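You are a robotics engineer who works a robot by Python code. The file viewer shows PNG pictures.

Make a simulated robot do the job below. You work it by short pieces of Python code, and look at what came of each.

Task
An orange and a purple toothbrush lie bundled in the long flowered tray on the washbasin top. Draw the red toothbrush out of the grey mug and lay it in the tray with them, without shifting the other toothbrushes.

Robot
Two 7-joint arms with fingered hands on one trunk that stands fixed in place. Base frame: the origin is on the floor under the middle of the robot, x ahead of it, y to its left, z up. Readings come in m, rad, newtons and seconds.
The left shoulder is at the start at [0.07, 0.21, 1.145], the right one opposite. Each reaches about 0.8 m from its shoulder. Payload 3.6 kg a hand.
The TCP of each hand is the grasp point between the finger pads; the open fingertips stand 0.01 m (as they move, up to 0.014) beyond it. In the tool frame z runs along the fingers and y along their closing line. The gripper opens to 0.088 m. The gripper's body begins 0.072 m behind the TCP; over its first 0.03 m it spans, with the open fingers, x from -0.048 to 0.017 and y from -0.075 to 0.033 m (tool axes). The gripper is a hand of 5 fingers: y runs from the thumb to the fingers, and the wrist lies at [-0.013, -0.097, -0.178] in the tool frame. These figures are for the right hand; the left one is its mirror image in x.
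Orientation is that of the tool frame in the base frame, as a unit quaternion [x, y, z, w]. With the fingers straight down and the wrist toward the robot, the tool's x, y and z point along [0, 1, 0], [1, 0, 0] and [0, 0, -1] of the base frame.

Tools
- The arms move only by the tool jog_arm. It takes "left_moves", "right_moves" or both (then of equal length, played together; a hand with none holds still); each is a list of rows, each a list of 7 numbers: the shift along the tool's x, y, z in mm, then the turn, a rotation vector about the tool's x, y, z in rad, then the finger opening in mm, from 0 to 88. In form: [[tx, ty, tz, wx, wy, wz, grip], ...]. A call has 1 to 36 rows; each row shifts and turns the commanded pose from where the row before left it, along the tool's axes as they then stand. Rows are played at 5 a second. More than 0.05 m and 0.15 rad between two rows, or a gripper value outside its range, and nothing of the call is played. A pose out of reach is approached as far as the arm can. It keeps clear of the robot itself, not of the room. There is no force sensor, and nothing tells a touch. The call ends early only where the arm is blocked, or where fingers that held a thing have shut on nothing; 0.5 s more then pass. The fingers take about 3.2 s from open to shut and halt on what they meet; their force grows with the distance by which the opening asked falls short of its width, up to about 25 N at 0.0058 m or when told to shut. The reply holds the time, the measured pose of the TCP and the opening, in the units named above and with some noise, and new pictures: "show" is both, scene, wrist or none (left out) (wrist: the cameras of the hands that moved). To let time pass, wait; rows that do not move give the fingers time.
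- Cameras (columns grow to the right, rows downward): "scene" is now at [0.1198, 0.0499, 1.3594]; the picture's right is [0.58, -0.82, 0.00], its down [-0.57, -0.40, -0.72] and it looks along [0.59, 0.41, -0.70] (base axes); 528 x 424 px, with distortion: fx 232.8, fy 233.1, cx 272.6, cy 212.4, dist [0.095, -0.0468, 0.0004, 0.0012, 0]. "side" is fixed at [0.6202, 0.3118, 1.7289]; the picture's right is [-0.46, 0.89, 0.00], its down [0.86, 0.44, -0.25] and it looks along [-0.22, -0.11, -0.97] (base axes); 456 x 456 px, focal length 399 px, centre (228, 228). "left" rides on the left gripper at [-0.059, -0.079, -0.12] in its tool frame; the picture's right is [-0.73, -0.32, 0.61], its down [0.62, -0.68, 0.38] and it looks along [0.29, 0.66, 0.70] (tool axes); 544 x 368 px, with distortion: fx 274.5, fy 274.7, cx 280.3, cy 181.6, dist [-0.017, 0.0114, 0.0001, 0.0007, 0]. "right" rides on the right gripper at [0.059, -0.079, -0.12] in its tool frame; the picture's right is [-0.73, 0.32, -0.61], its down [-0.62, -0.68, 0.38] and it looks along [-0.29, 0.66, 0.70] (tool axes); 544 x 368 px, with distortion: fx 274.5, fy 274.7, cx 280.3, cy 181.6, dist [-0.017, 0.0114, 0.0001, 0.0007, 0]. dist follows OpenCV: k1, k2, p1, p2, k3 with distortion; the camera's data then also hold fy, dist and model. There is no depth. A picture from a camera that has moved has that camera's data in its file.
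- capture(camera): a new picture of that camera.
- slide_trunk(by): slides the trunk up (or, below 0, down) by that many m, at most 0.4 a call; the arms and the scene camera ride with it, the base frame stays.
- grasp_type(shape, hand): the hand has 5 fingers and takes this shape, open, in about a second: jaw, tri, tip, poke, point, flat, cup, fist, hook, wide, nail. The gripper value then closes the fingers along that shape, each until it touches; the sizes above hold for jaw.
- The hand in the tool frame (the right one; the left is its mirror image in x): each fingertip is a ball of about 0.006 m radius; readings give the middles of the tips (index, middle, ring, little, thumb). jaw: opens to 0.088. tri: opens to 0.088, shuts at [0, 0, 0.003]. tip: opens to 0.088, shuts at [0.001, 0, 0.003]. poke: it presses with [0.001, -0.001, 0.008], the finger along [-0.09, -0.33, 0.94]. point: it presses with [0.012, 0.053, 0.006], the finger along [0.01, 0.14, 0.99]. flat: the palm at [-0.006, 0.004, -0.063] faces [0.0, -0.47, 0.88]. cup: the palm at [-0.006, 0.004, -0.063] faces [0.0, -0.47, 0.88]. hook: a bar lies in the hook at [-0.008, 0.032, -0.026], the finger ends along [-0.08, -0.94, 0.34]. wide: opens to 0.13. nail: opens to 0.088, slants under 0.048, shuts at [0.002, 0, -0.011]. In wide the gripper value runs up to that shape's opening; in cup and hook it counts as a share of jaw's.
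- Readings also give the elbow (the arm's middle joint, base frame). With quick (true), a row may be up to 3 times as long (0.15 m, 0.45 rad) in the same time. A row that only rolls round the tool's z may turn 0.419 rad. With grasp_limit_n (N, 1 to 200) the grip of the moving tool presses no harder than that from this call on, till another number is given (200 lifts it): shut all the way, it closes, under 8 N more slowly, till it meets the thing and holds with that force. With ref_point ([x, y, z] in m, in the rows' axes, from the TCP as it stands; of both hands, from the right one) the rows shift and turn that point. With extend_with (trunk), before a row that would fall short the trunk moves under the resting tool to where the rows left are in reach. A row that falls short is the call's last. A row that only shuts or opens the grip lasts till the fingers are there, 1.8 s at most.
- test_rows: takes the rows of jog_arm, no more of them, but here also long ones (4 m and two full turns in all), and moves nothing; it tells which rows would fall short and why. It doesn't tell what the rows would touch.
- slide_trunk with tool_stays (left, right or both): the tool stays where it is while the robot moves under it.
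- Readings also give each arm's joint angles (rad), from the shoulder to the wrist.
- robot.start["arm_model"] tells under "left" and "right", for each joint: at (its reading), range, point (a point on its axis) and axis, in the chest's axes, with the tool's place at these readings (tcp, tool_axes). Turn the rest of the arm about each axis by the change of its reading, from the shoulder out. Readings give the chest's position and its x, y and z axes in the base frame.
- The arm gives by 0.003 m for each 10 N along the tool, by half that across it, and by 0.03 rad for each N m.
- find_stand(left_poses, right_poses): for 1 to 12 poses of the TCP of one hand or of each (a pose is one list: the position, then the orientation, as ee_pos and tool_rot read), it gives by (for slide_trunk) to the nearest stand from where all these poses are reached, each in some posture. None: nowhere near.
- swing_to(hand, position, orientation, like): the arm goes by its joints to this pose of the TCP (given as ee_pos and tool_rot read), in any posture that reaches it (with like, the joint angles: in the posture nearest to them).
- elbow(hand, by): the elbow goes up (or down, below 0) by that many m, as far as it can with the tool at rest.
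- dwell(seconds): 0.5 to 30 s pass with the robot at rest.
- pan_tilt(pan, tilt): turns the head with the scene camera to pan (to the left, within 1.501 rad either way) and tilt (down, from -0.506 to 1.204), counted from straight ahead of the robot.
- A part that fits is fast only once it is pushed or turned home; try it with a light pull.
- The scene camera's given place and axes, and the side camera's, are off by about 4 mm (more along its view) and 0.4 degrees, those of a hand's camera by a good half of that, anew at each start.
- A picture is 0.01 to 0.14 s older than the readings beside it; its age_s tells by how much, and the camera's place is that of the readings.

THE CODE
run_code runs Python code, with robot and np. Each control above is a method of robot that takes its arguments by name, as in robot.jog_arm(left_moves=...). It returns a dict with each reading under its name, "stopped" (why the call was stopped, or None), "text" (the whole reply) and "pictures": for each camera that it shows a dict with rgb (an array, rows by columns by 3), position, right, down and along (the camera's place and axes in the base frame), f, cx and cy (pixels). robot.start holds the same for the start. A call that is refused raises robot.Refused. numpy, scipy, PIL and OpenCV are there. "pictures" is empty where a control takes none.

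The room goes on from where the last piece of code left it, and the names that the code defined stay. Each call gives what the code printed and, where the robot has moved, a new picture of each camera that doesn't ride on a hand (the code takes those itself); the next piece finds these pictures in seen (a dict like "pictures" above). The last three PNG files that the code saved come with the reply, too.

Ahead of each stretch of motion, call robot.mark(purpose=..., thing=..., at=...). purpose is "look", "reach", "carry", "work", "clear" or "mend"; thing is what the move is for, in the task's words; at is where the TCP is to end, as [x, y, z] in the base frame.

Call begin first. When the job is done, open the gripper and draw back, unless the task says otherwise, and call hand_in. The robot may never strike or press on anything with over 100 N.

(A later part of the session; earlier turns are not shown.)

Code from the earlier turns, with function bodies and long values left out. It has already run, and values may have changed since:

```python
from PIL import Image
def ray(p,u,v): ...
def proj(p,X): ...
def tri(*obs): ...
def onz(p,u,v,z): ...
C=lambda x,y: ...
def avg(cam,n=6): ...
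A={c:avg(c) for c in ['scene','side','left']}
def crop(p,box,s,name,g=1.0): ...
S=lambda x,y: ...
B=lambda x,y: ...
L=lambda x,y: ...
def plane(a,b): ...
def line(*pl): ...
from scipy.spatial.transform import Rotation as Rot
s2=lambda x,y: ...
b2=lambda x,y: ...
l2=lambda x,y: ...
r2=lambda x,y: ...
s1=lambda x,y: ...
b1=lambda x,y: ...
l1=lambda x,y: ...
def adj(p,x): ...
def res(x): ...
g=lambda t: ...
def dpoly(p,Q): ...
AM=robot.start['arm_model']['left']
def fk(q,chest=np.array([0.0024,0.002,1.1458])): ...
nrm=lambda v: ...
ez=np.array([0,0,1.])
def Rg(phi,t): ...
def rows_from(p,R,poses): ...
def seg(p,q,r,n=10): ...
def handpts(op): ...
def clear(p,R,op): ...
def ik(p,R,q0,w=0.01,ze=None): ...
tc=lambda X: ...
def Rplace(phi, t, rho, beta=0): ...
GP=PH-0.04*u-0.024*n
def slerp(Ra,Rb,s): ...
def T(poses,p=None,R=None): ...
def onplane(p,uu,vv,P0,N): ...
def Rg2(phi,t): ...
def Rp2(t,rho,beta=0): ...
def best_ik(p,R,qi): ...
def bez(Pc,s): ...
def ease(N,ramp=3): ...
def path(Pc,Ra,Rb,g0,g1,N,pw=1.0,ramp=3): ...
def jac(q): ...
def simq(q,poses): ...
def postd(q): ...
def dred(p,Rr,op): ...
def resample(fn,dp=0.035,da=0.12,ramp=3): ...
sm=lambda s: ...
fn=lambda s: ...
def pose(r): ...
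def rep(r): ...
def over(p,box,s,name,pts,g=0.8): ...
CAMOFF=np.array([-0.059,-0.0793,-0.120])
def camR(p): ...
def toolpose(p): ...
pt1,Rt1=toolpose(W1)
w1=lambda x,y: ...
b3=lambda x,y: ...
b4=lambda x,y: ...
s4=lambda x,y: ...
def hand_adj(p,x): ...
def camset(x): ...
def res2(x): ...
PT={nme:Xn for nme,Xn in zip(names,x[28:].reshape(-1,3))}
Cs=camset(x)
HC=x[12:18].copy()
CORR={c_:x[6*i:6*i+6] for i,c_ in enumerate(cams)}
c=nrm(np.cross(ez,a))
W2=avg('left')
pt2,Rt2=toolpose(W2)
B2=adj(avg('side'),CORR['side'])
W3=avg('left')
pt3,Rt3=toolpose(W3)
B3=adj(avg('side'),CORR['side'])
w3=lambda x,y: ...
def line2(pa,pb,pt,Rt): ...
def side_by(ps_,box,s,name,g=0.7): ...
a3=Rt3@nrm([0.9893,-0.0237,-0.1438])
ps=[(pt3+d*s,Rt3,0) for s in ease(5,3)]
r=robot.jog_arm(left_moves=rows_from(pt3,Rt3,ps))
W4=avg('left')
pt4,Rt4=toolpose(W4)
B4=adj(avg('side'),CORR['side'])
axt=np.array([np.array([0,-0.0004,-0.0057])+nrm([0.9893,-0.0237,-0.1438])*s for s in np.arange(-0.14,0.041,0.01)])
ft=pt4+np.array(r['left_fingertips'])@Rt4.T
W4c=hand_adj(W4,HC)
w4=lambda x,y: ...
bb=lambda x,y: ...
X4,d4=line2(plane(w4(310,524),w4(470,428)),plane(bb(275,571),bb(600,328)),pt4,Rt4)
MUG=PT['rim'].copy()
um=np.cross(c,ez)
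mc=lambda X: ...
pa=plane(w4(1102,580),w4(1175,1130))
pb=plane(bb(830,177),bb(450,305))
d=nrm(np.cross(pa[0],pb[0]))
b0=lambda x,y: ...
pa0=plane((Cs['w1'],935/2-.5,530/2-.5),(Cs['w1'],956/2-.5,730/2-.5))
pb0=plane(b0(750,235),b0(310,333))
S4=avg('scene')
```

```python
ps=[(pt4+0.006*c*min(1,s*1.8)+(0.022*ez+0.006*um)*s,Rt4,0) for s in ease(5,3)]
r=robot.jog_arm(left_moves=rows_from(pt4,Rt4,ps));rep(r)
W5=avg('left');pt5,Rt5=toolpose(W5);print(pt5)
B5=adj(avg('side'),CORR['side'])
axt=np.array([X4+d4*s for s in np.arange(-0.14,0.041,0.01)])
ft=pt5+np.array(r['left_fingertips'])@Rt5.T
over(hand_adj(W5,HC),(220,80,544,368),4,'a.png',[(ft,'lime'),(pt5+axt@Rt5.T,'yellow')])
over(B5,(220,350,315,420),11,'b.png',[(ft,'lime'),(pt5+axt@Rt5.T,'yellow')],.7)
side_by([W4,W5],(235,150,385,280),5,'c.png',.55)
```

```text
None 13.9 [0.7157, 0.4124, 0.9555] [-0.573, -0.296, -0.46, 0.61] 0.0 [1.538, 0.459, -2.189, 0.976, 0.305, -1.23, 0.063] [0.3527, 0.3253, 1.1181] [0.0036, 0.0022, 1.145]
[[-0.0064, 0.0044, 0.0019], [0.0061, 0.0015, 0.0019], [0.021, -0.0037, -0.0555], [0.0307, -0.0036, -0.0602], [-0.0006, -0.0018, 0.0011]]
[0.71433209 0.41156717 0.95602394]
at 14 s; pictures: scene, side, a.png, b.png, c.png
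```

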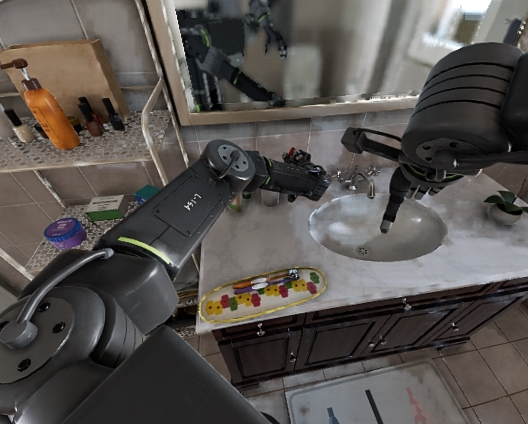

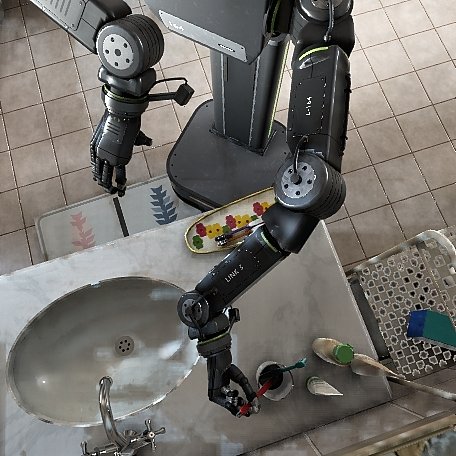

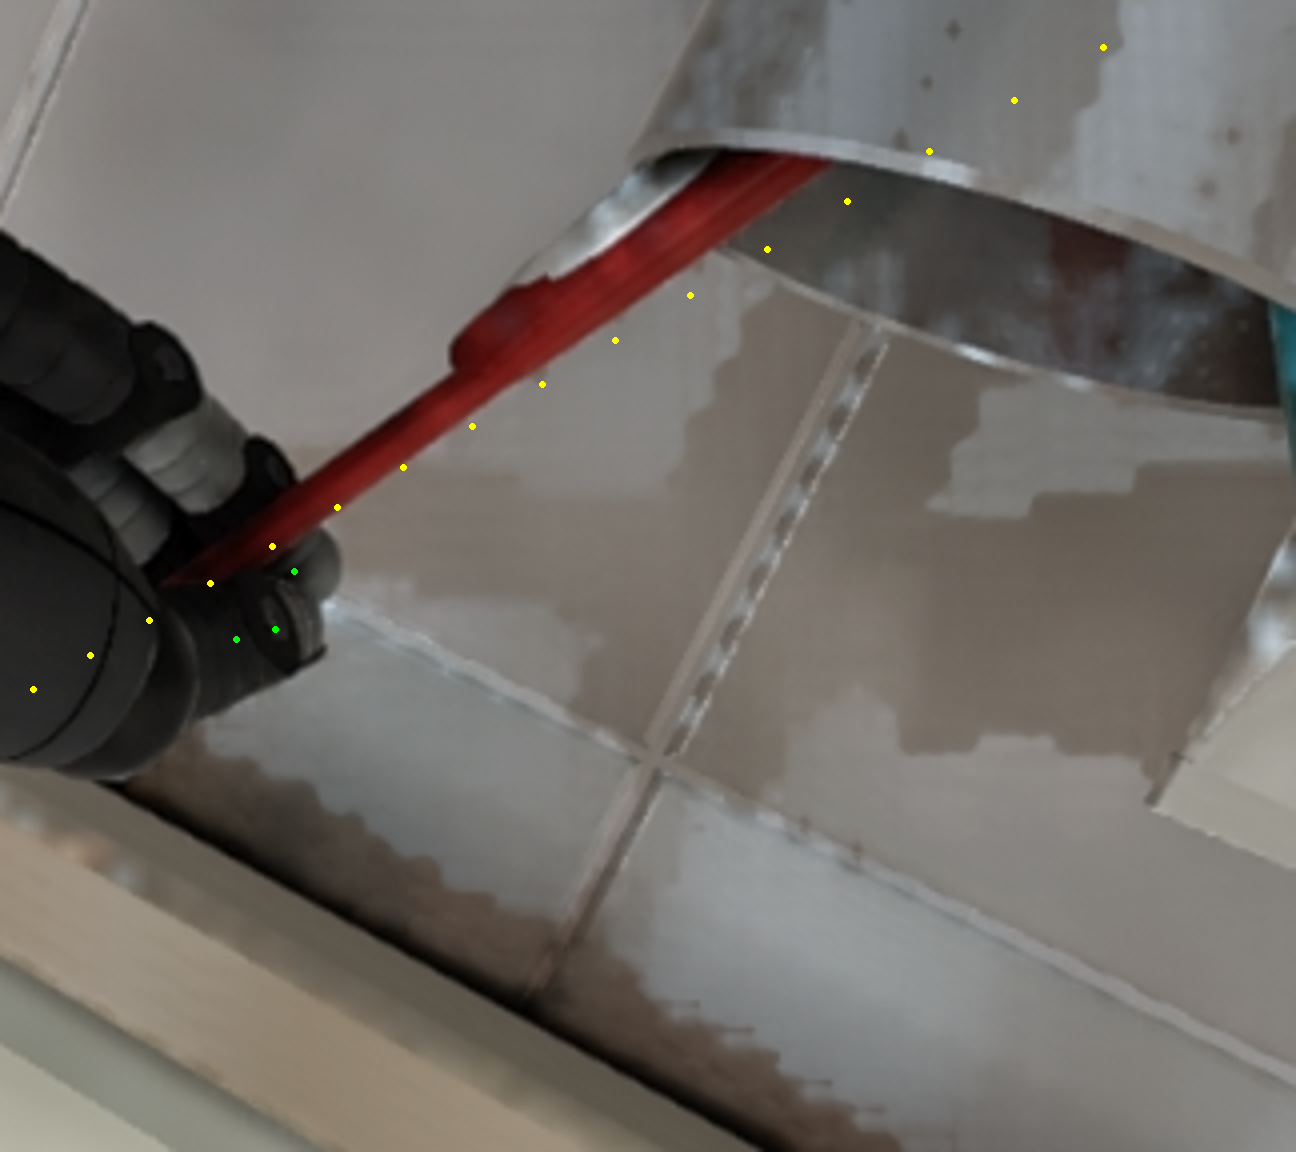

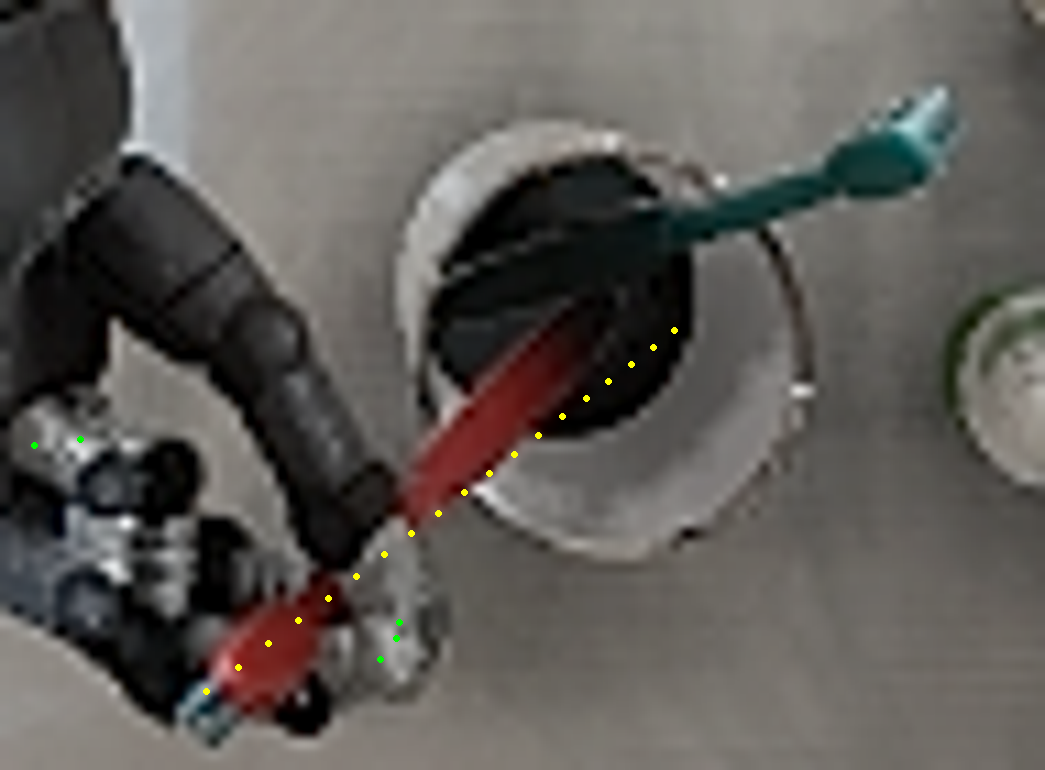

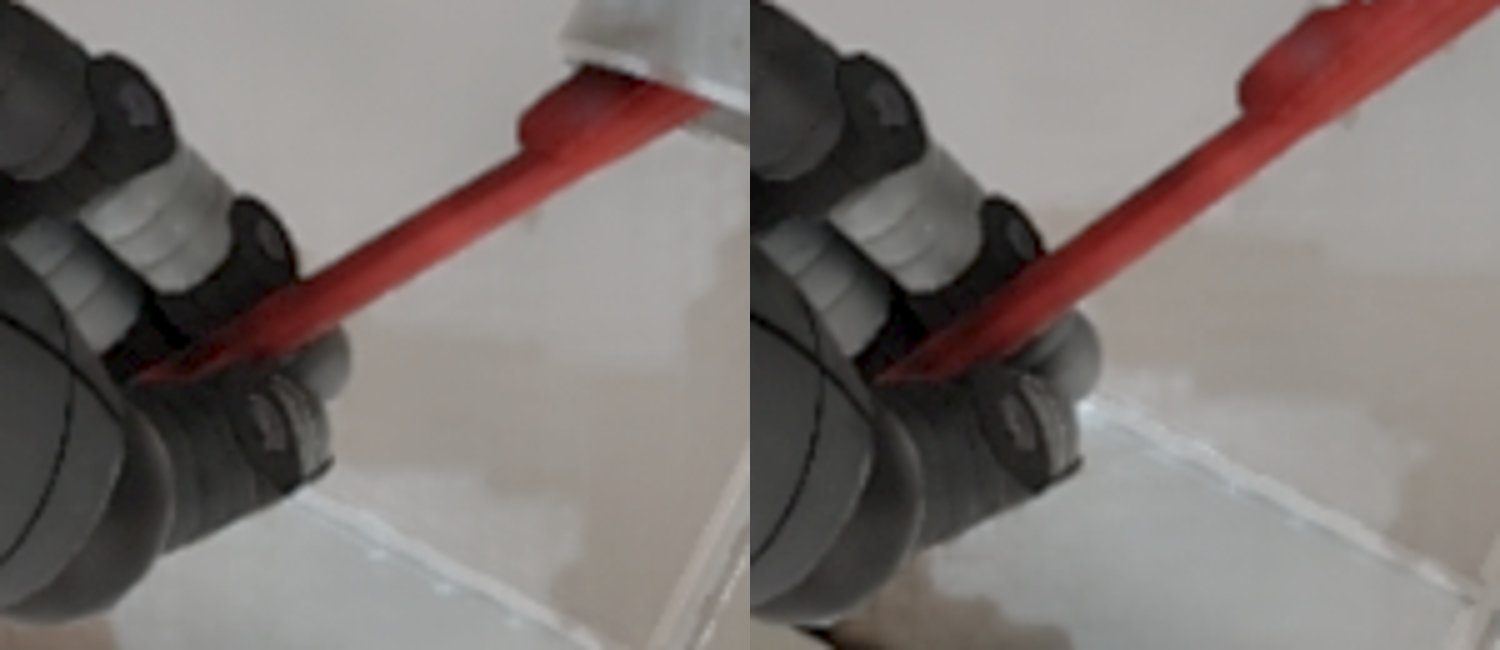

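```python
W5c=hand_adj(W5,HC)
w5=lambda x,y:(W5c,220+x/4-.5,80+y/4-.5)
bb=lambda x,y:(B5,220+x/11-.5,350+y/11-.5)
X5,d5=line2(plane(w5(298,510),w5(455,398)),plane(bb(262,659),bb(560,345)),pt5,Rt5);print(X5,d5)
for s in [0.04,0,-0.04,-0.08,-0.11,-0.138]: print(s,mc(pt5+Rt5@(X5+d5*s)))
def along(ob,X,d,pt,Rt):
    o,rr=ray(*ob);return np.linalg.lstsq(np.stack([Rt@d,-rr],1),o-(pt+Rt@X),rcond=None)[0].round(4)
print('pad start',along(w4(484,420),X4,d4,pt4,Rt4),along(w5(465,391),X5,d5,pt5,Rt5))
S5=adj(avg('scene'),CORR['scene']);S4c=adj(S4,CORR['scene'])
axt=np.array([X5+d5*s for s in np.arange(-0.14,0.041,0.01)])
over(S5,(270,135,325,185),18,'a.png',[(ft,'lime'),(pt5+axt@Rt5.T,'yellow')],.6)
print('tip4',along((S4c,270+338/15-.5,145+148/15-.5),X4,d4,pt4,Rt4))
over(B5,(222,378,280,426),18,'b.png',[(ft,'lime'),(pt5+axt@Rt5.T,'yellow')],.55)
R5=avg('right');crop(R5,(0,0,200,140),5,'c.png',.7)
```

```text
[ 2.35013082e-16  3.45215267e-03 -1.14539418e-02] [ 0.99787232  0.02871631 -0.05853373]
0.04 [0.0835 0.0061 0.9872]
0 [0.0635 0.0044 0.9526]
-0.04 [0.0435 0.0027 0.918 ]
-0.08 [0.0236 0.001  0.8834]
-0.11 [ 8.600e-03 -3.000e-04  8.574e-01]
-0.138 [-0.0054 -0.0014  0.8332]
pad start [-0.0417  0.14  ] [-0.0421  0.1369]
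tip4 [0.0406 0.7976]
at 14 s; pictures: a.png, b.png, c.png
```

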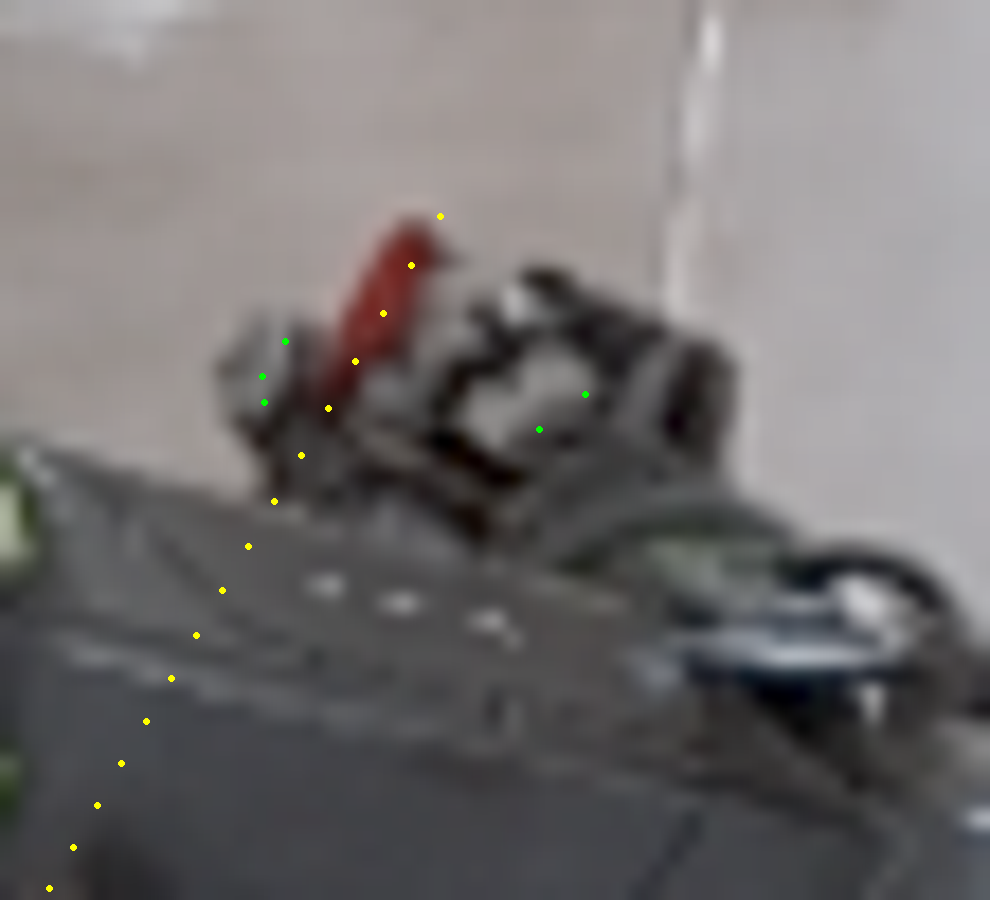

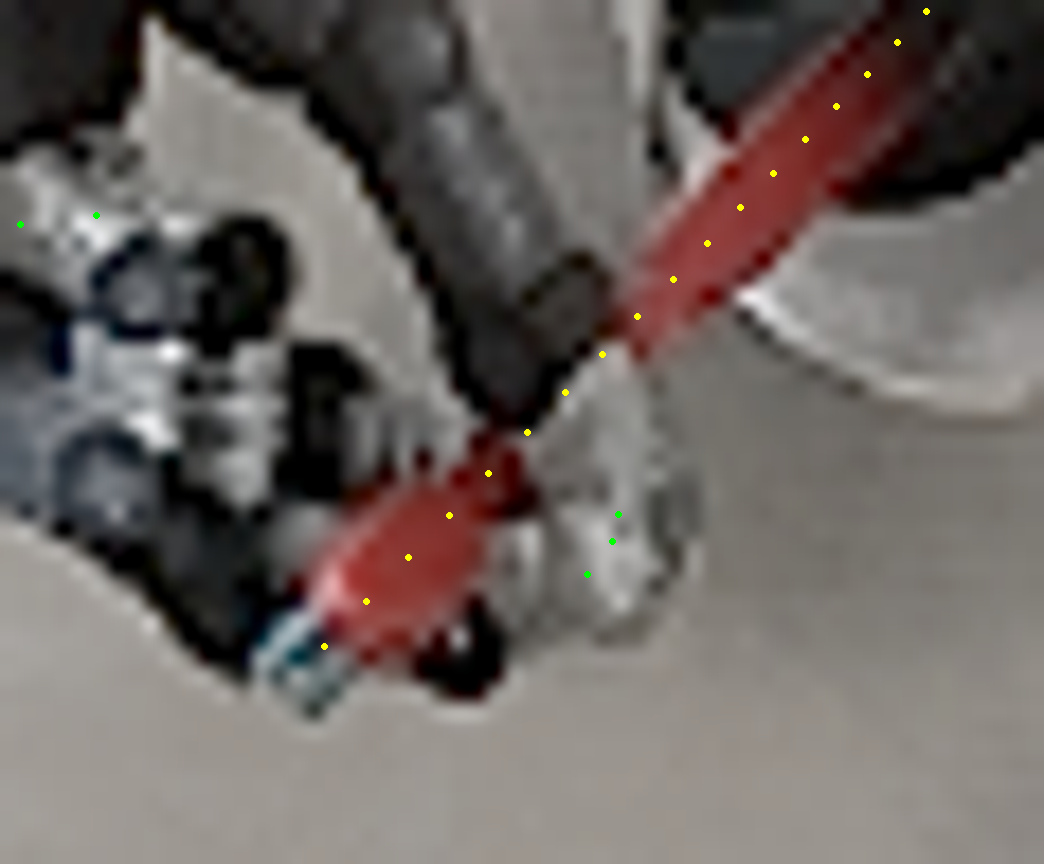

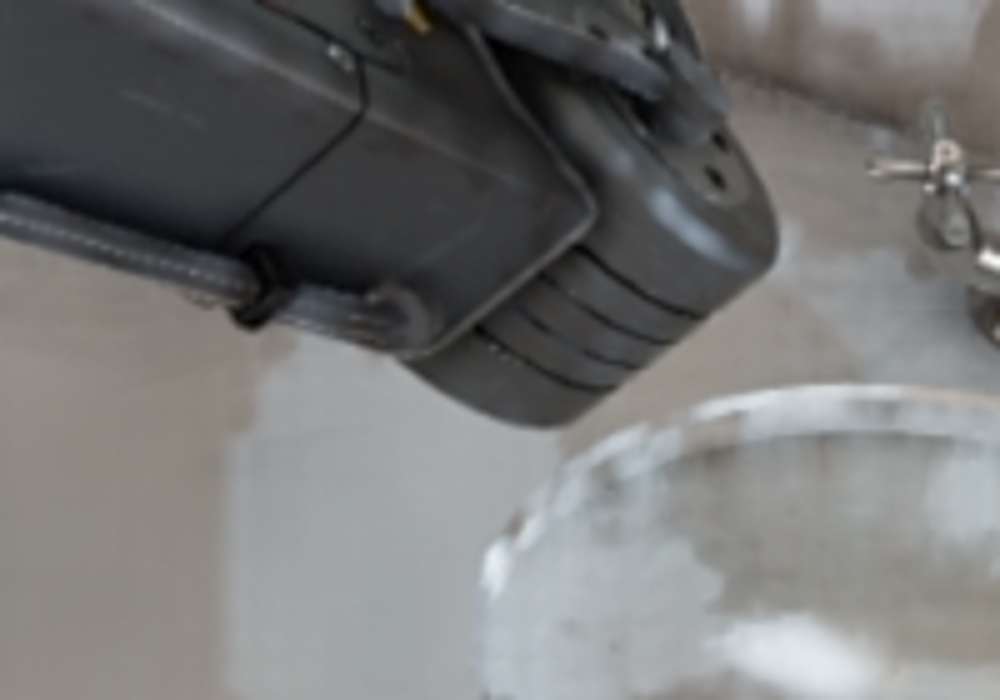

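```python
def minrot(v,w):
    v=nrm(v);w=nrm(w);ax_=np.cross(v,w);return Rot.from_rotvec(nrm(ax_)*np.arctan2(np.linalg.norm(ax_),v@w)).as_matrix()
gt=nrm([-0.993,-0.11,0.035])
RH=minrot(Rt5@gt,-ez)@Rt5;print(RH.round(3),np.degrees(Rot.from_matrix(RH@Rt5.T).magnitude()))
mw=lambda uu,cc,z:np.array([*(MUG+uu*um+cc*c)[:2],z])
N5=pt5+Rt5@X5
def f1(s):
    z=0.9526+(1.005-0.9526)*s;th=np.radians(30+(-4-30)*s)
    N=mw(0.0245+0.002*s+(z-0.885)*np.tan(th),0.0044,z);Rr=slerp(Rt5,RH,s)
    return N-Rr@X5,Rr,0
ps1=[f1(s) for s in ease(14,5)]
print(f1(0)[0]-pt5,T(ps1,pt5,Rt5))
print([clear(p,Rr,0)[::2] for p,Rr,_ in ps1[::3]],[(p+Rr@CAMOFF).round(3) for p,Rr,_ in ps1[::4]])
PH=np.array([0.4428,0.1826,0.791]);u=nrm((PH-PT['pend'])*[1,1,0]);n=np.cross(ez,u)
E=PT['pend']-0.026*n;E[2]=0.790
yaw=lambda d:Rot.from_rotvec([0,0,np.radians(d)]).as_matrix()
print(np.degrees(np.arctan2(u@RH[:,1],u@RH[:,2])))
Nout=mw(0.02,0.004,1.045)
for Y in [-90,-105,-120,-135,-150]:
    RY=yaw(Y)@RH
    P_=[ps1[6],ps1[-1],(Nout-RH@X5,RH,0)]
    Ne=E+0.14*ez-0.03*u
    for s in [.25,.5,.75,1]:
        Rr=yaw(Y*s)@RH;P_.append((bez([Nout,(0.6,0.25,1.05),Ne],s)-Rr@X5,Rr,0))
    for th in [20,40,60,75,85]:
        Q_=Rot.from_rotvec(n*np.radians(th)).as_matrix();Rr=Q_@RY;P_.append((E+Q_@ez*0.138-Rr@X5,Rr,0))
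    print(Y,(P_[6][0]+RY@[0.013,-0.097,-0.178]).round(3),T(P_,pt5,Rt5))
```

```text
[[-0.105  0.986  0.131]
 [ 0.049 -0.126  0.991]
 [ 0.993  0.11  -0.035]] 33.83970999935972
[-1.36907843e-05 -3.20847402e-05 -2.83433074e-05] every row is in reach
[(np.float64(0.0584), np.float64(0.091)), (np.float64(0.0661), np.float64(0.0901)), (np.float64(0.0798), np.float64(0.086)), (np.float64(0.0954), np.float64(0.0785)), (np.float64(0.1037), np.float64(0.0731))] [array([0.599, 0.315, 0.917]), array([0.599, 0.316, 0.922]), array([0.596, 0.322, 0.932]), array([0.591, 0.328, 0.94 ])]
122.5667529343032
-90 [0.113 0.42  0.938] left hand would fall short: row 9, 10 (row 9: joint 4 at its end (1 is at the shoulder); short by 0.044 m and 0.314 rad; another posture of the arm reaches the last pose; with extend_with the robot looks for a place from which the rows are in reach)
-105 [0.15  0.455 0.938] every row is in reach
-120 [0.194 0.479 0.938] left hand would fall short: row 12 (row 12: joint 1, 2 at its end (1 is at the shoulder); short by 0.004 m and 0.035 rad; another posture of the arm reaches the last pose; with extend_with the robot looks for a place from which the rows are in reach)
-135 [0.244 0.491 0.938] left hand would fall short: row 7, 11, 12 (row 7: joint 5, 6 at its end (1 is at the shoulder); short by 0.011 m and 0.035 rad; another posture of the arm reaches the last pose; with extend_with the robot looks for a place from which the rows are in reach)
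-150 [0.295 0.49  0.938] left hand would fall short: row 7, 8, 10, 11, 12 (row 7: joint 5, 6 at its end (1 is at the shoulder); short by 0.066 m and 0.279 rad; another posture of the arm reaches the last pose; with extend_with the robot looks for a place from which the rows are in reach)
at 14 s; pictures: scene, side
```

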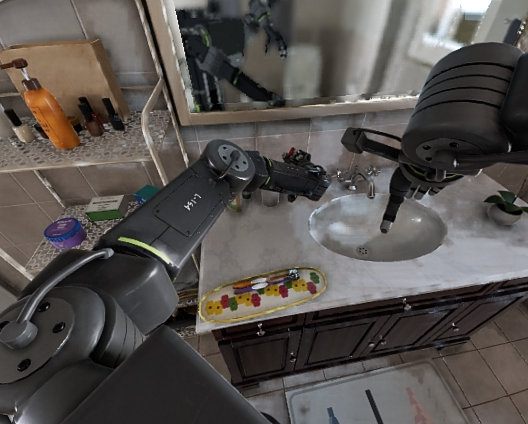

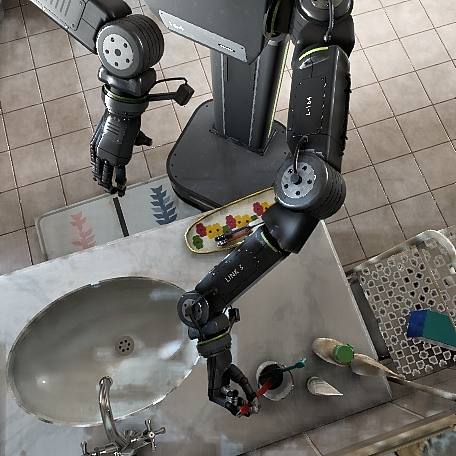

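```python
robot.mark(purpose="carry",thing="red toothbrush",at=[float(v) for v in GP])
r=robot.jog_arm(left_moves=rows_from(pt5,Rt5,ps1));rep(r)
W6=avg('left');pt6,Rt6=toolpose(W6);print(pt6,pt6-ps1[-1][0])
B6=adj(avg('side'),CORR['side']);S6=adj(avg('scene'),CORR['scene']);W6c=hand_adj(W6,HC)
ft=pt6+np.array(r['left_fingertips'])@Rt6.T
over(W6c,(220,20,544,308),4,'a.png',[(ft,'lime'),(pt6+axt@Rt6.T,'yellow')])
over(B6,(220,350,315,425),11,'b.png',[(ft,'lime'),(pt6+axt@Rt6.T,'yellow')],.7)
over(S6,(255,120,325,185),14,'c.png',[(ft,'lime'),(pt6+axt@Rt6.T,'yellow')],.6)
```

```text
None 17.0 [0.6779, 0.4405, 1.0036] [0.515, 0.503, 0.548, -0.427] 0.0 [1.63, 0.709, -2.122, 1.328, 0.044, -1.401, 0.611] [0.3189, 0.3922, 1.1452] [0.003, 0.0015, 1.1444]
[[-0.0068, 0.0037, 0.0029], [0.0088, 0.0012, 0.0028], [0.0207, -0.0038, -0.0527], [0.0307, -0.0048, -0.0574], [-0.0009, -0.0036, 0.0017]]
[0.67771385 0.44178078 1.00274683] [-0.00060199  0.00129005 -0.0014723 ]
at 17 s; pictures: scene, side, a.png, b.png, c.png
```

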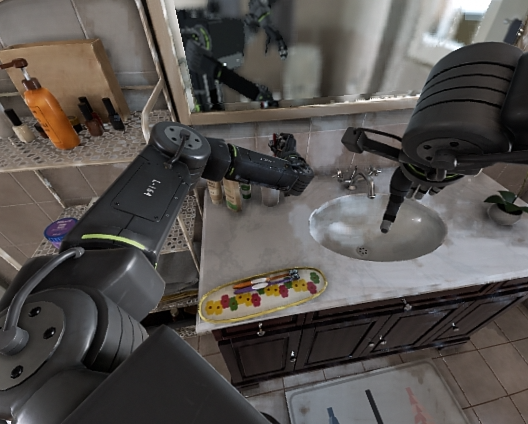

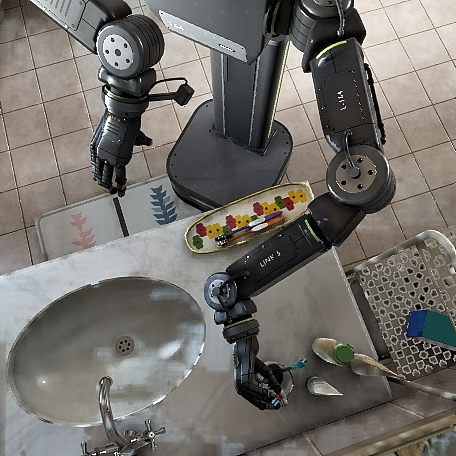

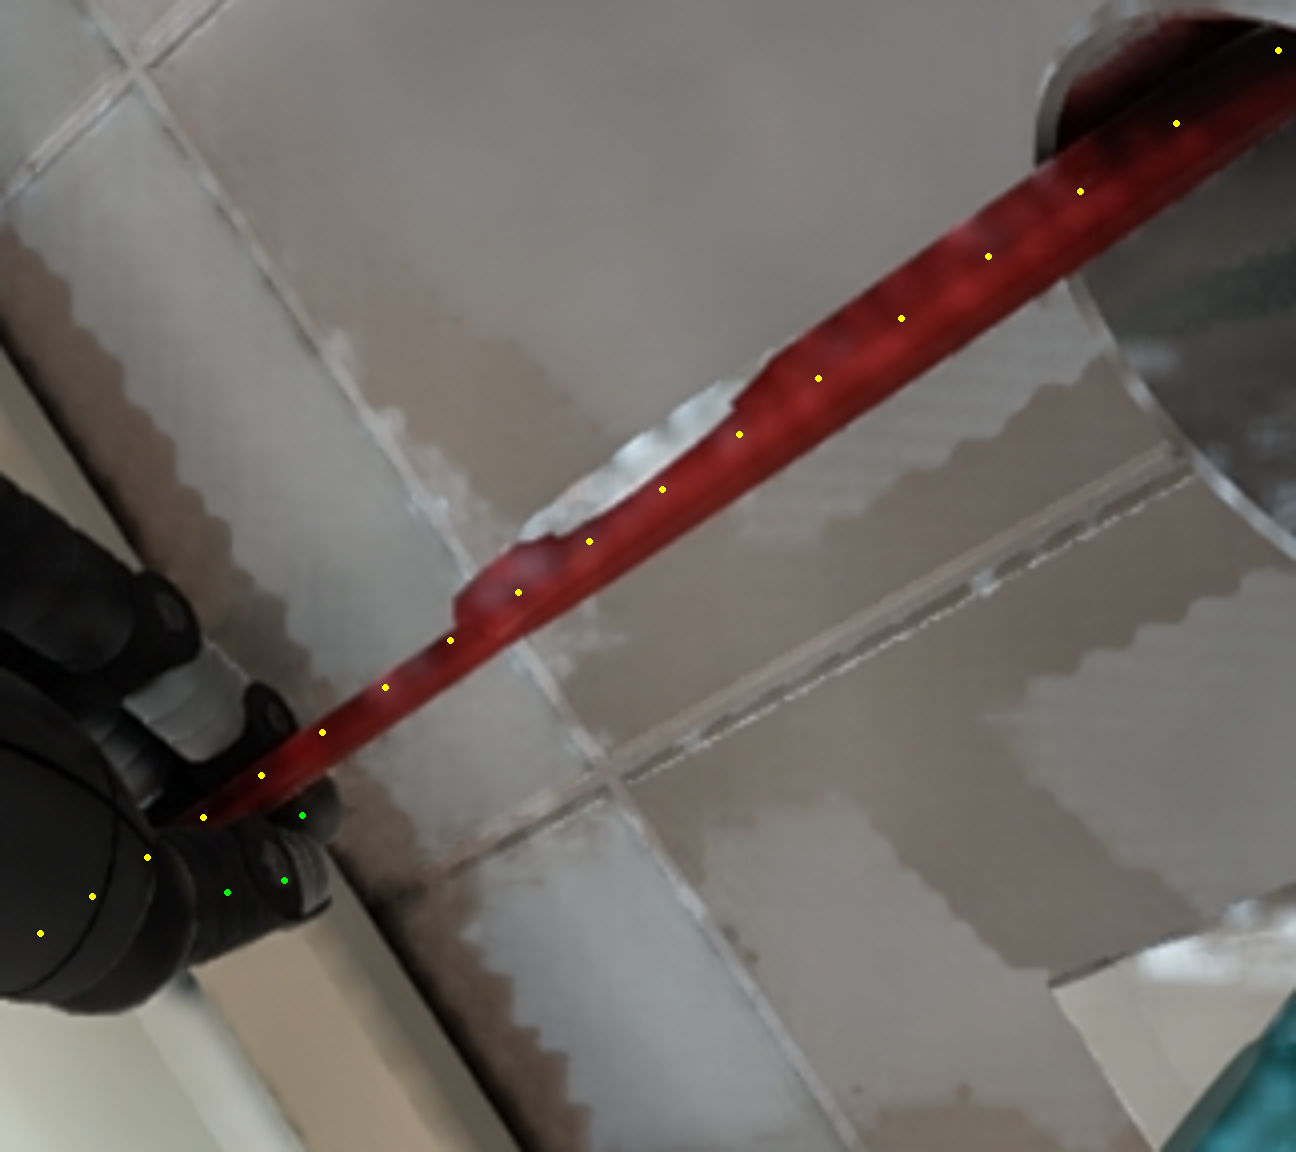

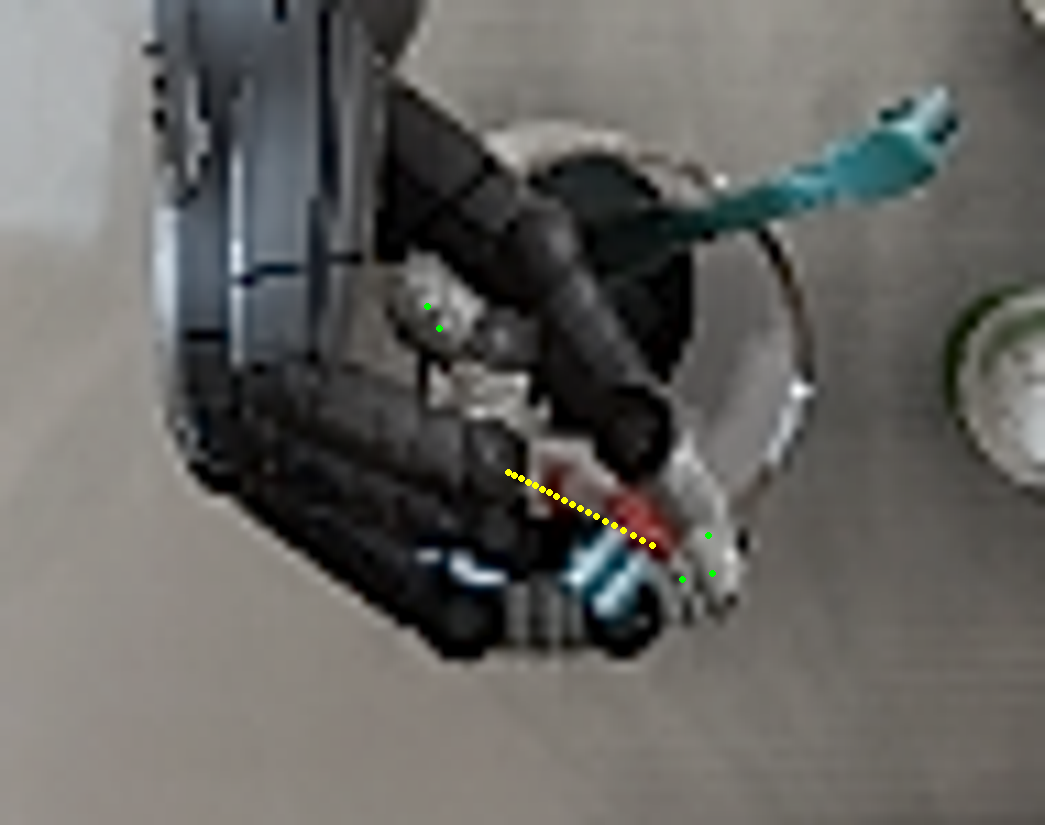

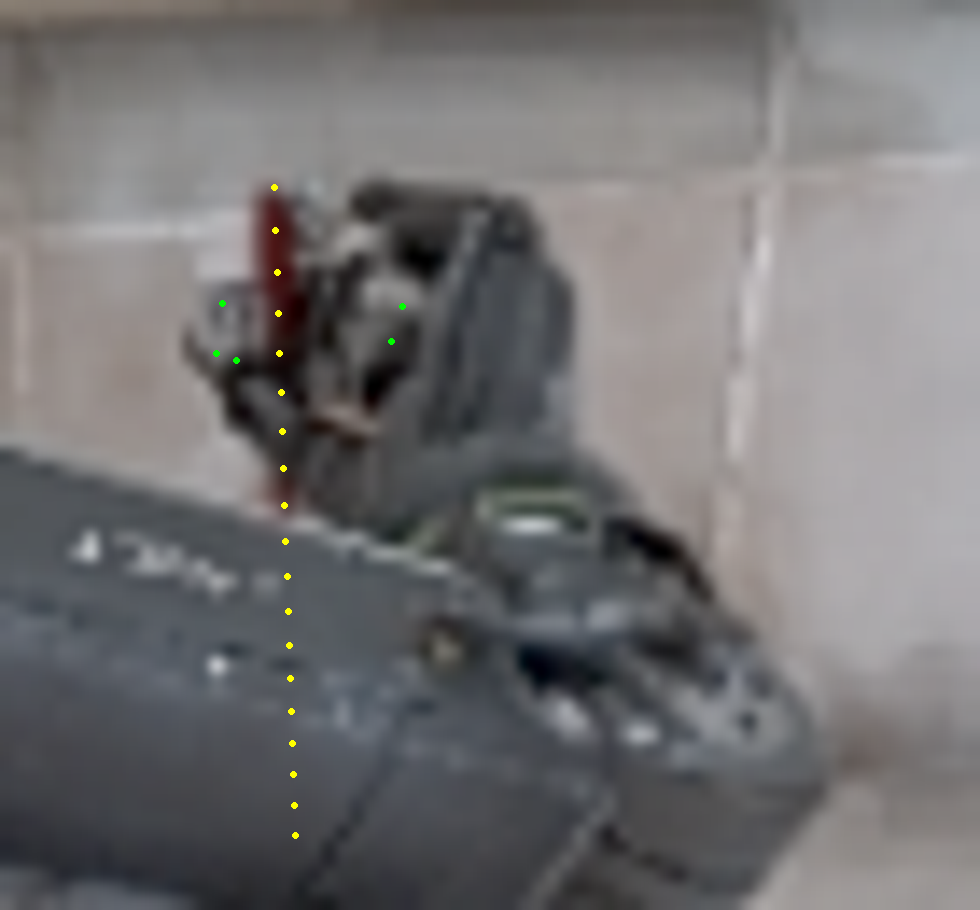

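```python
w6=lambda x,y:(W6c,220+x/4-.5,20+y/4-.5)
ss_=lambda x,y:(S6,255+x/14-.5,120+y/14-.5)
bb=lambda x,y:(B6,220+x/11-.5,350+y/11-.5)
pl=plane(w6(330,745),w6(440,670))
o,rr=ray(*bb(643,520));Xt=o+rr*(pl[1]-pl[0]@o)/(pl[0]@rr);print('tip from side',Rt6.T@(onplane(*bb(643,520),pt6+0.036*Rt6[:,0],Rt6[:,0])-pt6))
print(line2(pl,plane(ss_(271,210),ss_(281,500)),pt6,Rt6))
q6=np.array(r['left_joint angles'])
N6=pt6+Rt6@X5
def carry(Y,dz,verbose=False):
    Ne=E+0.152*ez-0.035*u
    Pc=[N6,N6+[-0.002,0.002,0.07],N6+[-0.01,-0.03,0.05],(0.50,0.27,1.0),Ne]
    def f(s):
        Rr=yaw(Y*sm((s-0.12)/0.88))@Rt6;return bez(Pc,s)-Rr@X5-dz*ez,Rr,0
    P_=[f(s) for s in np.linspace(0,1,25)[1:]]
    for th in [10,20,30,40,50,60,70,85]:
        Q_=Rot.from_rotvec(n*np.radians(th)).as_matrix();Rr=Q_@yaw(Y+(-115-Y)*th/85)@Rt6;P_.append((E+Q_@ez*0.138-Rr@X5-dz*ez,Rr,0))
    return P_
for Y in [-100,-110]:
  for dz in [0,0.08,0.16]:
    P_=carry(Y,dz);Q=np.array(simq(q6,P_))
    print(Y,dz,'max step',np.abs(np.diff(Q,axis=0)).max(0).round(2),'post',np.min([postd(q) for q in Q],0))
    for i in [5,11,17,23,27,31]: print('   ',i,Q[i].round(2),fk(Q[i])[2][3].round(2),np.linalg.norm(fk(Q[i])[0]-P_[i][0]).round(4))
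  print(T(carry(Y,0),pt6,Rt6))
```

```text
tip from side [ 0.036       0.00234909 -0.01592306]
(array([ 3.09289776e-17,  6.74395860e-04, -1.28106665e-02]), array([0.99585752, 0.09091977, 0.00117791]))
-100 0 max step [0.87 0.26 0.86 0.16 0.38 0.33 0.32] post [0.11  0.083]
    5 [ 1.73  0.81 -2.13  1.52  0.01 -1.38  0.56] [0.3  0.42 1.17] 0.0
    11 [ 1.84  1.22 -2.24  1.97 -0.47 -0.94  0.68] [0.2  0.49 1.16] 0.0
    17 [ 1.73  1.7  -2.24  2.15 -2.08 -0.45  1.86] [0.06 0.52 1.13] 0.0
    23 [ 1.27  2.08 -2.24  2.23 -2.86 -0.99  2.18] [-0.06  0.49  1.17] 0.0027
    27 [-0.41  1.92 -0.3   2.35 -2.86 -0.23  2.85] [0.13 0.5  1.22] 0.0007
    31 [-1.09  2.57 -0.01  1.91 -2.41 -0.54  3.  ] [0.31 0.38 1.24] 0.0479
-100 0.08 max step [1.46 0.63 0.31 0.32 0.23 0.32 0.42] post [0.11  0.083]
    5 [ 1.56  0.73 -2.17  1.39 -0.06 -1.39  0.72] [0.31 0.4  1.13] 0.0
    11 [ 1.68  1.09 -2.34  1.84 -0.65 -1.07  0.91] [0.23 0.47 1.14] 0.0
    17 [ 1.71  1.47 -2.54  1.98 -1.89 -0.79  1.63] [0.12 0.51 1.13] 0.0
    23 [ 1.37  1.77 -2.57  2.01 -2.65 -1.1   1.82] [0.02 0.51 1.13] 0.0083
    27 [ 2.    1.4  -2.57  2.19 -2.86 -0.23  2.91] [0.14 0.51 1.15] 0.1289
    31 [ 2.02  0.36 -2.57  1.99 -2.54 -0.41  3.  ] [0.34 0.3  1.25] 0.2694
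-100 0.16 max step [0.14 0.27 0.05 0.1  0.2  0.34 0.42] post [0.112 0.083]
    5 [ 1.38  0.62 -2.19  1.18 -0.1  -1.36  0.87] [0.33 0.37 1.08] 0.0
    11 [ 1.5   0.93 -2.41  1.64 -0.72 -1.21  1.12] [0.27 0.44 1.11] 0.0
    17 [ 1.43  1.19 -2.57  1.75 -1.74 -1.13  1.55] [0.2  0.49 1.11] 0.0023
    23 [ 1.01  1.31 -2.57  1.73 -2.29 -1.4   1.48] [0.14 0.5  1.08] 0.0009
    27 [ 1.47  1.16 -2.57  1.95 -2.21 -0.35  1.94] [0.2  0.49 1.11] 0.0064
    31 [ 1.71  0.33 -2.57  1.68 -2.55 -0.42  3.  ] [0.37 0.3  1.16] 0.2428
every row is in reach
-110 0 max step [0.88 0.25 0.83 0.14 0.44 0.31 0.38] post [0.096 0.056]
    5 [ 1.73  0.82 -2.13  1.53  0.   -1.37  0.56] [0.3  0.42 1.17] 0.0
    11 [ 1.84  1.25 -2.24  1.96 -0.55 -0.84  0.72] [0.19 0.49 1.16] 0.0
    17 [ 1.71  1.68 -2.2   2.05 -2.45 -0.55  2.25] [0.06 0.52 1.13] 0.0
    23 [ 1.16  1.98 -2.1   2.15 -2.86 -1.12  2.25] [-0.02  0.5   1.17] 0.0131
    27 [-0.5   1.95 -0.23  2.28 -2.86 -0.37  2.88] [0.15 0.5  1.23] 0.0026
    31 [-1.09  2.57 -0.01  1.91 -2.41 -0.53  3.  ] [0.31 0.38 1.24] 0.0479
-110 0.08 max step [3.2  0.76 1.97 0.44 0.28 0.3  0.36] post [0.053 0.014]
    5 [ 1.57  0.74 -2.17  1.4  -0.07 -1.38  0.72] [0.31 0.4  1.13] 0.0
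    11 [ 1.68  1.12 -2.34  1.83 -0.74 -1.    0.97] [0.22 0.48 1.14] 0.0
    17 [ 1.75  1.45 -2.57  1.89 -2.14 -0.83  1.88] [0.13 0.51 1.13] 0.0006
    23 [ 1.44  1.74 -2.57  1.93 -2.84 -1.17  2.  ] [0.03 0.52 1.13] 0.0055
    27 [ 1.98  1.37 -2.57  2.12 -2.86 -0.38  2.96] [0.15 0.51 1.15] 0.1279
    31 [-1.15  2.57  0.06  1.76 -2.42 -0.48  3.  ] [0.32 0.38 1.23] 0.1083
-110 0.16 max step [0.13 0.29 0.05 0.1  0.2  0.31 0.3 ] post [0.096 0.056]
    5 [ 1.38  0.62 -2.19  1.18 -0.11 -1.35  0.88] [0.33 0.37 1.08] 0.0
    11 [ 1.51  0.95 -2.43  1.63 -0.81 -1.16  1.18] [0.26 0.45 1.11] 0.0
    17 [ 1.44  1.18 -2.57  1.65 -1.93 -1.14  1.72] [0.2  0.49 1.11] 0.0023
    23 [ 1.07  1.3  -2.57  1.65 -2.46 -1.4   1.62] [0.14 0.5  1.08] 0.0008
    27 [ 1.48  1.14 -2.57  1.89 -2.5  -0.43  2.24] [0.21 0.48 1.11] 0.0114
    31 [ 1.71  0.33 -2.57  1.67 -2.55 -0.41  3.  ] [0.37 0.3  1.16] 0.2417
every row is in reach
at 17 s; pictures: scene, side
```

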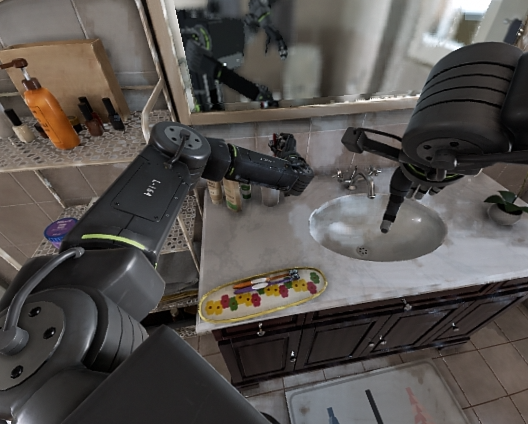

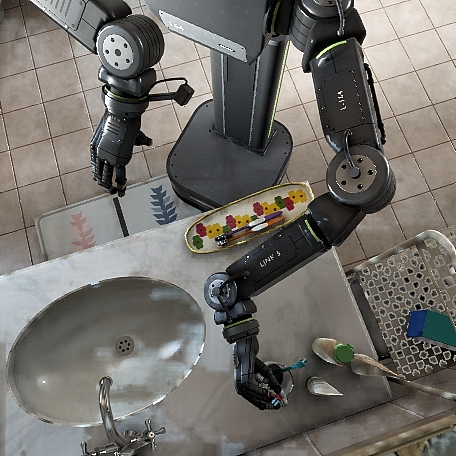

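```python
PTS=np.array(AM['point']);AXS=np.array([nrm(v) for v in AM['axis']]);TA=np.array(AM['tool_axes']).T;CH=np.array([0.0035,0.002,1.145])
def rod(k,t):
    K=np.array([[0,-k[2],k[1]],[k[2],0,-k[0]],[-k[1],k[0],0]]);return np.eye(3)+np.sin(t)*K+(1-np.cos(t))*K@K
def jac(q):
    R_=np.eye(3);t_=np.zeros(3);P_=[];Z=[]
    for i in range(7):
        P_.append(R_@PTS[i]+t_);Z.append(R_@AXS[i]);Ri=rod(AXS[i],q[i]-AM['at'][i]);t_=R_@(PTS[i]-Ri@PTS[i])+t_;R_=R_@Ri
    pp=R_@AM['tcp']+t_;Z=np.array(Z)
    return pp+CH,R_@TA,np.vstack([np.cross(Z,pp-np.array(P_)).T,Z.T])
print(simq([1.539,0.339,-2.388,1.033,0.435,-1.34,0.232],[(pt1+(pt2-pt1)*s,Rt2,0) for s in ease(5,2)])[-1].round(3),'real 1.457, 0.447, -2.229, 0.958, 0.272, -1.241, 0.166')
print(simq([1.457,0.447,-2.229,0.958,0.272,-1.241,0.166],[(pt4,Rt4,0),(pt5,Rt5,0)])[-1].round(3),'real 1.538, 0.459, -2.189, 0.976, 0.305, -1.23, 0.063')
print(simq([1.538,0.459,-2.189,0.976,0.305,-1.23,0.063],ps1)[-1].round(3),q6)
from scipy.interpolate import PchipInterpolator as PC, CubicSpline
def carry(Y,zm,Ym,xm,ym,pit=0):
    Ne=E+0.152*ez-0.03*u
    K=np.array([[*N6,0,0],[*(N6+[-0.004,0.002,0.03]),-3,0],[(N6[0]+xm)/2+0.01,(N6[1]+ym)/2,(zm*2+1.04)/3,Ym/2,pit/2],[xm,ym,zm,Ym,pit],[(xm+Ne[0])/2,(ym+Ne[1])/2-0.01,(zm+Ne[2])/2,(Ym+2*Y)/3,pit/2],[*Ne,Y,0]])
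    F=PC([0,0.12,0.3,0.5,0.75,1],K)
    def f(s):
        k=F(s);Rr=yaw(k[3])@Rot.from_rotvec(-um*np.radians(k[4])).as_matrix()@Rt6;return k[:3]-Rr@X5,Rr,0
    P_=[f(s) for s in np.linspace(0,1,25)[1:]]
    for th in [10,20,30,40,50,60,70,85]:
        Q_=Rot.from_rotvec(n*np.radians(th)).as_matrix();Rr=Q_@yaw(Y+(-118-Y)*min(1,th/40))@Rt6;P_.append((E+Q_@ez*0.138-Rr@X5,Rr,0))
    return P_
for args in [(-102,1.05,-70,0.58,0.27,0),(-102,1.08,-70,0.58,0.27,0),(-102,1.11,-70,0.58,0.27,0),(-102,1.07,-70,0.58,0.27,6),(-102,1.07,-75,0.68,0.25,0),(-102,1.07,-70,0.45,0.27,0)]:
    P_=carry(*args);Q=np.array(simq(q6,P_))
    print(args,'max step',np.abs(np.diff(Q,axis=0)).max(0).round(2),'post',np.min([postd(q) for q in Q],0),T(P_,pt6,Rt6)[:120])
    for i in [8,11,14,17,23,27,31]: print('   ',i,Q[i].round(2),fk(Q[i])[2][3].round(2),np.linalg.norm(jac(Q[i])[0]-P_[i][0]).round(4))
```

```text
[ 1.511  0.391 -2.409  0.952  0.397 -1.21   0.25 ] real 1.457, 0.447, -2.229, 0.958, 0.272, -1.241, 0.166
[ 1.536  0.447 -2.207  0.961  0.32  -1.223  0.071] real 1.538, 0.459, -2.189, 0.976, 0.305, -1.23, 0.063
[ 1.62   0.704 -2.117  1.317  0.047 -1.398  0.61 ] [ 1.63   0.709 -2.122  1.328  0.044 -1.401  0.611]
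(-102, 1.05, -70, 0.58, 0.27, 0) max step [0.96 0.25 0.89 0.13 0.31 0.27 0.38] post [0.111 0.102] every row is in reach
    8 [ 1.85  1.14 -2.21  1.98 -0.49 -0.85  0.7 ] [0.22 0.48 1.17] 0.0
    11 [ 1.82  1.3  -2.16  2.06 -0.93 -0.5   0.98] [0.18 0.5  1.16] 0.0
    14 [ 1.75  1.54 -2.14  2.16 -1.76 -0.37  1.66] [0.11 0.52 1.14] 0.0
    17 [ 1.6   1.77 -2.15  2.25 -2.44 -0.51  2.14] [0.04 0.52 1.13] 0.0
    23 [ 1.25  2.05 -2.21  2.23 -2.86 -1.    2.19] [-0.05  0.49  1.17] 0.0035
    27 [-0.56  1.97 -0.18  2.2  -2.86 -0.53  2.94] [0.16 0.49 1.23] 0.0089
    31 [-1.1   2.57 -0.02  1.89 -2.44 -0.6   3.  ] [0.31 0.38 1.24] 0.0483
(-102, 1.08, -70, 0.58, 0.27, 0) max step [0.96 0.25 0.89 0.13 0.4  0.27 0.38] post [0.111 0.102] every row is in reach
    8 [ 1.9   1.16 -2.19  2.   -0.41 -0.82  0.63] [0.21 0.48 1.18] 0.0
    11 [ 1.87  1.33 -2.11  2.09 -0.78 -0.43  0.86] [0.17 0.5  1.16] 0.0
    14 [ 1.74  1.57 -2.04  2.19 -1.77 -0.29  1.7 ] [0.1  0.52 1.14] 0.0
    17 [ 1.55  1.79 -2.05  2.27 -2.46 -0.48  2.2 ] [0.03 0.52 1.13] 0.0
    23 [ 1.24  2.04 -2.2   2.23 -2.86 -1.    2.18] [-0.05  0.49  1.17] 0.002
    27 [-0.56  1.97 -0.18  2.2  -2.86 -0.53  2.94] [0.16 0.49 1.23] 0.0088
    31 [-1.1   2.57 -0.02  1.89 -2.44 -0.6   3.  ] [0.31 0.38 1.24] 0.0483
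(-102, 1.11, -70, 0.58, 0.27, 0) max step [0.95 0.25 0.89 0.14 0.55 0.27 0.49] post [0.112 0.102] every row is in reach
    8 [ 1.96  1.18 -2.16  2.01 -0.31 -0.78  0.55] [0.21 0.48 1.18] 0.0
    11 [ 1.94  1.35 -2.09  2.1  -0.59 -0.37  0.72] [0.16 0.5  1.17] 0.0
    14 [ 1.72  1.59 -1.93  2.21 -1.77 -0.21  1.75] [0.09 0.52 1.14] 0.0
    17 [ 1.49  1.8  -1.94  2.3  -2.47 -0.46  2.25] [0.03 0.52 1.14] 0.0
    23 [ 1.21  2.04 -2.19  2.23 -2.86 -1.01  2.16] [-0.04  0.5   1.17] 0.0
    27 [-0.56  1.97 -0.18  2.21 -2.86 -0.53  2.94] [0.16 0.49 1.23] 0.0086
    31 [-1.1   2.57 -0.02  1.89 -2.44 -0.6   3.  ] [0.31 0.38 1.24] 0.0483
(-102, 1.07, -70, 0.58, 0.27, 6) max step [0.95 0.25 0.88 0.13 0.66 0.28 0.6 ] post [0.111 0.102] every row is in reach
    8 [ 1.92  1.16 -2.18  2.   -0.29 -0.77  0.55] [0.21 0.48 1.18] 0.0
    11 [ 1.92  1.33 -2.14  2.09 -0.5  -0.36  0.64] [0.17 0.5  1.17] 0.0
    14 [ 1.61  1.57 -1.89  2.19 -1.77 -0.18  1.72] [0.1  0.52 1.14] 0.0
    17 [ 1.42  1.78 -1.92  2.28 -2.47 -0.44  2.22] [0.03 0.52 1.14] 0.0
    23 [ 1.16  2.02 -2.16  2.23 -2.83 -1.01  2.13] [-0.04  0.5   1.18] 0.0
    27 [-0.56  1.97 -0.17  2.21 -2.86 -0.53  2.94] [0.16 0.49 1.23] 0.0082
    31 [-1.1   2.57 -0.02  1.89 -2.44 -0.6   3.  ] [0.31 0.38 1.24] 0.0483
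(-102, 1.07, -75, 0.68, 0.25, 0) max step [0.96 0.25 0.89 0.12 0.35 0.27 0.38] post [0.097 0.091] every row is in reach
    8 [ 1.8   0.98 -2.12  1.7  -0.51 -0.67  0.8 ] [0.26 0.45 1.18] 0.0
    11 [ 1.61  1.04 -1.84  1.64 -1.3  -0.29  1.42] [0.25 0.46 1.15] 0.0
    14 [ 1.65  1.26 -1.97  1.84 -1.95 -0.37  1.99] [0.19 0.49 1.15] 0.0
    17 [ 1.64  1.59 -2.12  2.13 -2.36 -0.5   2.16] [0.09 0.52 1.13] 0.0
    23 [ 1.27  2.05 -2.22  2.23 -2.86 -1.    2.2 ] [-0.05  0.49  1.17] 0.0049
    27 [-0.56  1.97 -0.18  2.2  -2.86 -0.53  2.94] [0.16 0.49 1.23] 0.009
    31 [-1.1   2.57 -0.02  1.89 -2.44 -0.6   3.  ] [0.31 0.38 1.24] 0.0483
(-102, 1.07, -70, 0.45, 0.27, 0) max step [0.13 0.26 0.11 0.2  0.12 0.24 0.2 ] post [0.111 0.114] left hand would fall short: row 13 (row 13: joint 4 at its end (1 is at the shoulder); short by 0.02 m and 0.07 rad; ano
    8 [ 1.95  1.43 -2.26  2.34 -0.46 -0.9   0.48] [0.14 0.51 1.15] 0.0
    11 [ 1.97  1.78 -2.25  2.51 -0.64 -0.37  0.48] [0.04 0.52 1.11] 0.002
    14 [ 2.25  2.18 -2.44  2.49 -0.84  0.22  0.53] [-0.04  0.47  1.03] 0.0
    17 [ 2.28  2.44 -2.46  2.41 -0.76  0.64  0.32] [-0.08  0.42  0.98] 0.0
    23 [ 2.07  2.57 -2.41  2.23 -0.56  1.13 -0.06] [-0.14  0.39  1.01] 0.0029
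    27 [ 2.08  1.61 -2.57  2.21 -0.73  0.64  0.61] [0.09 0.52 1.13] 0.0017
    31 [ 1.85  0.75 -2.57  1.83 -0.64  0.68  1.22] [0.3  0.41 1.19] 0.0006
at 17 s; pictures: scene, side
```

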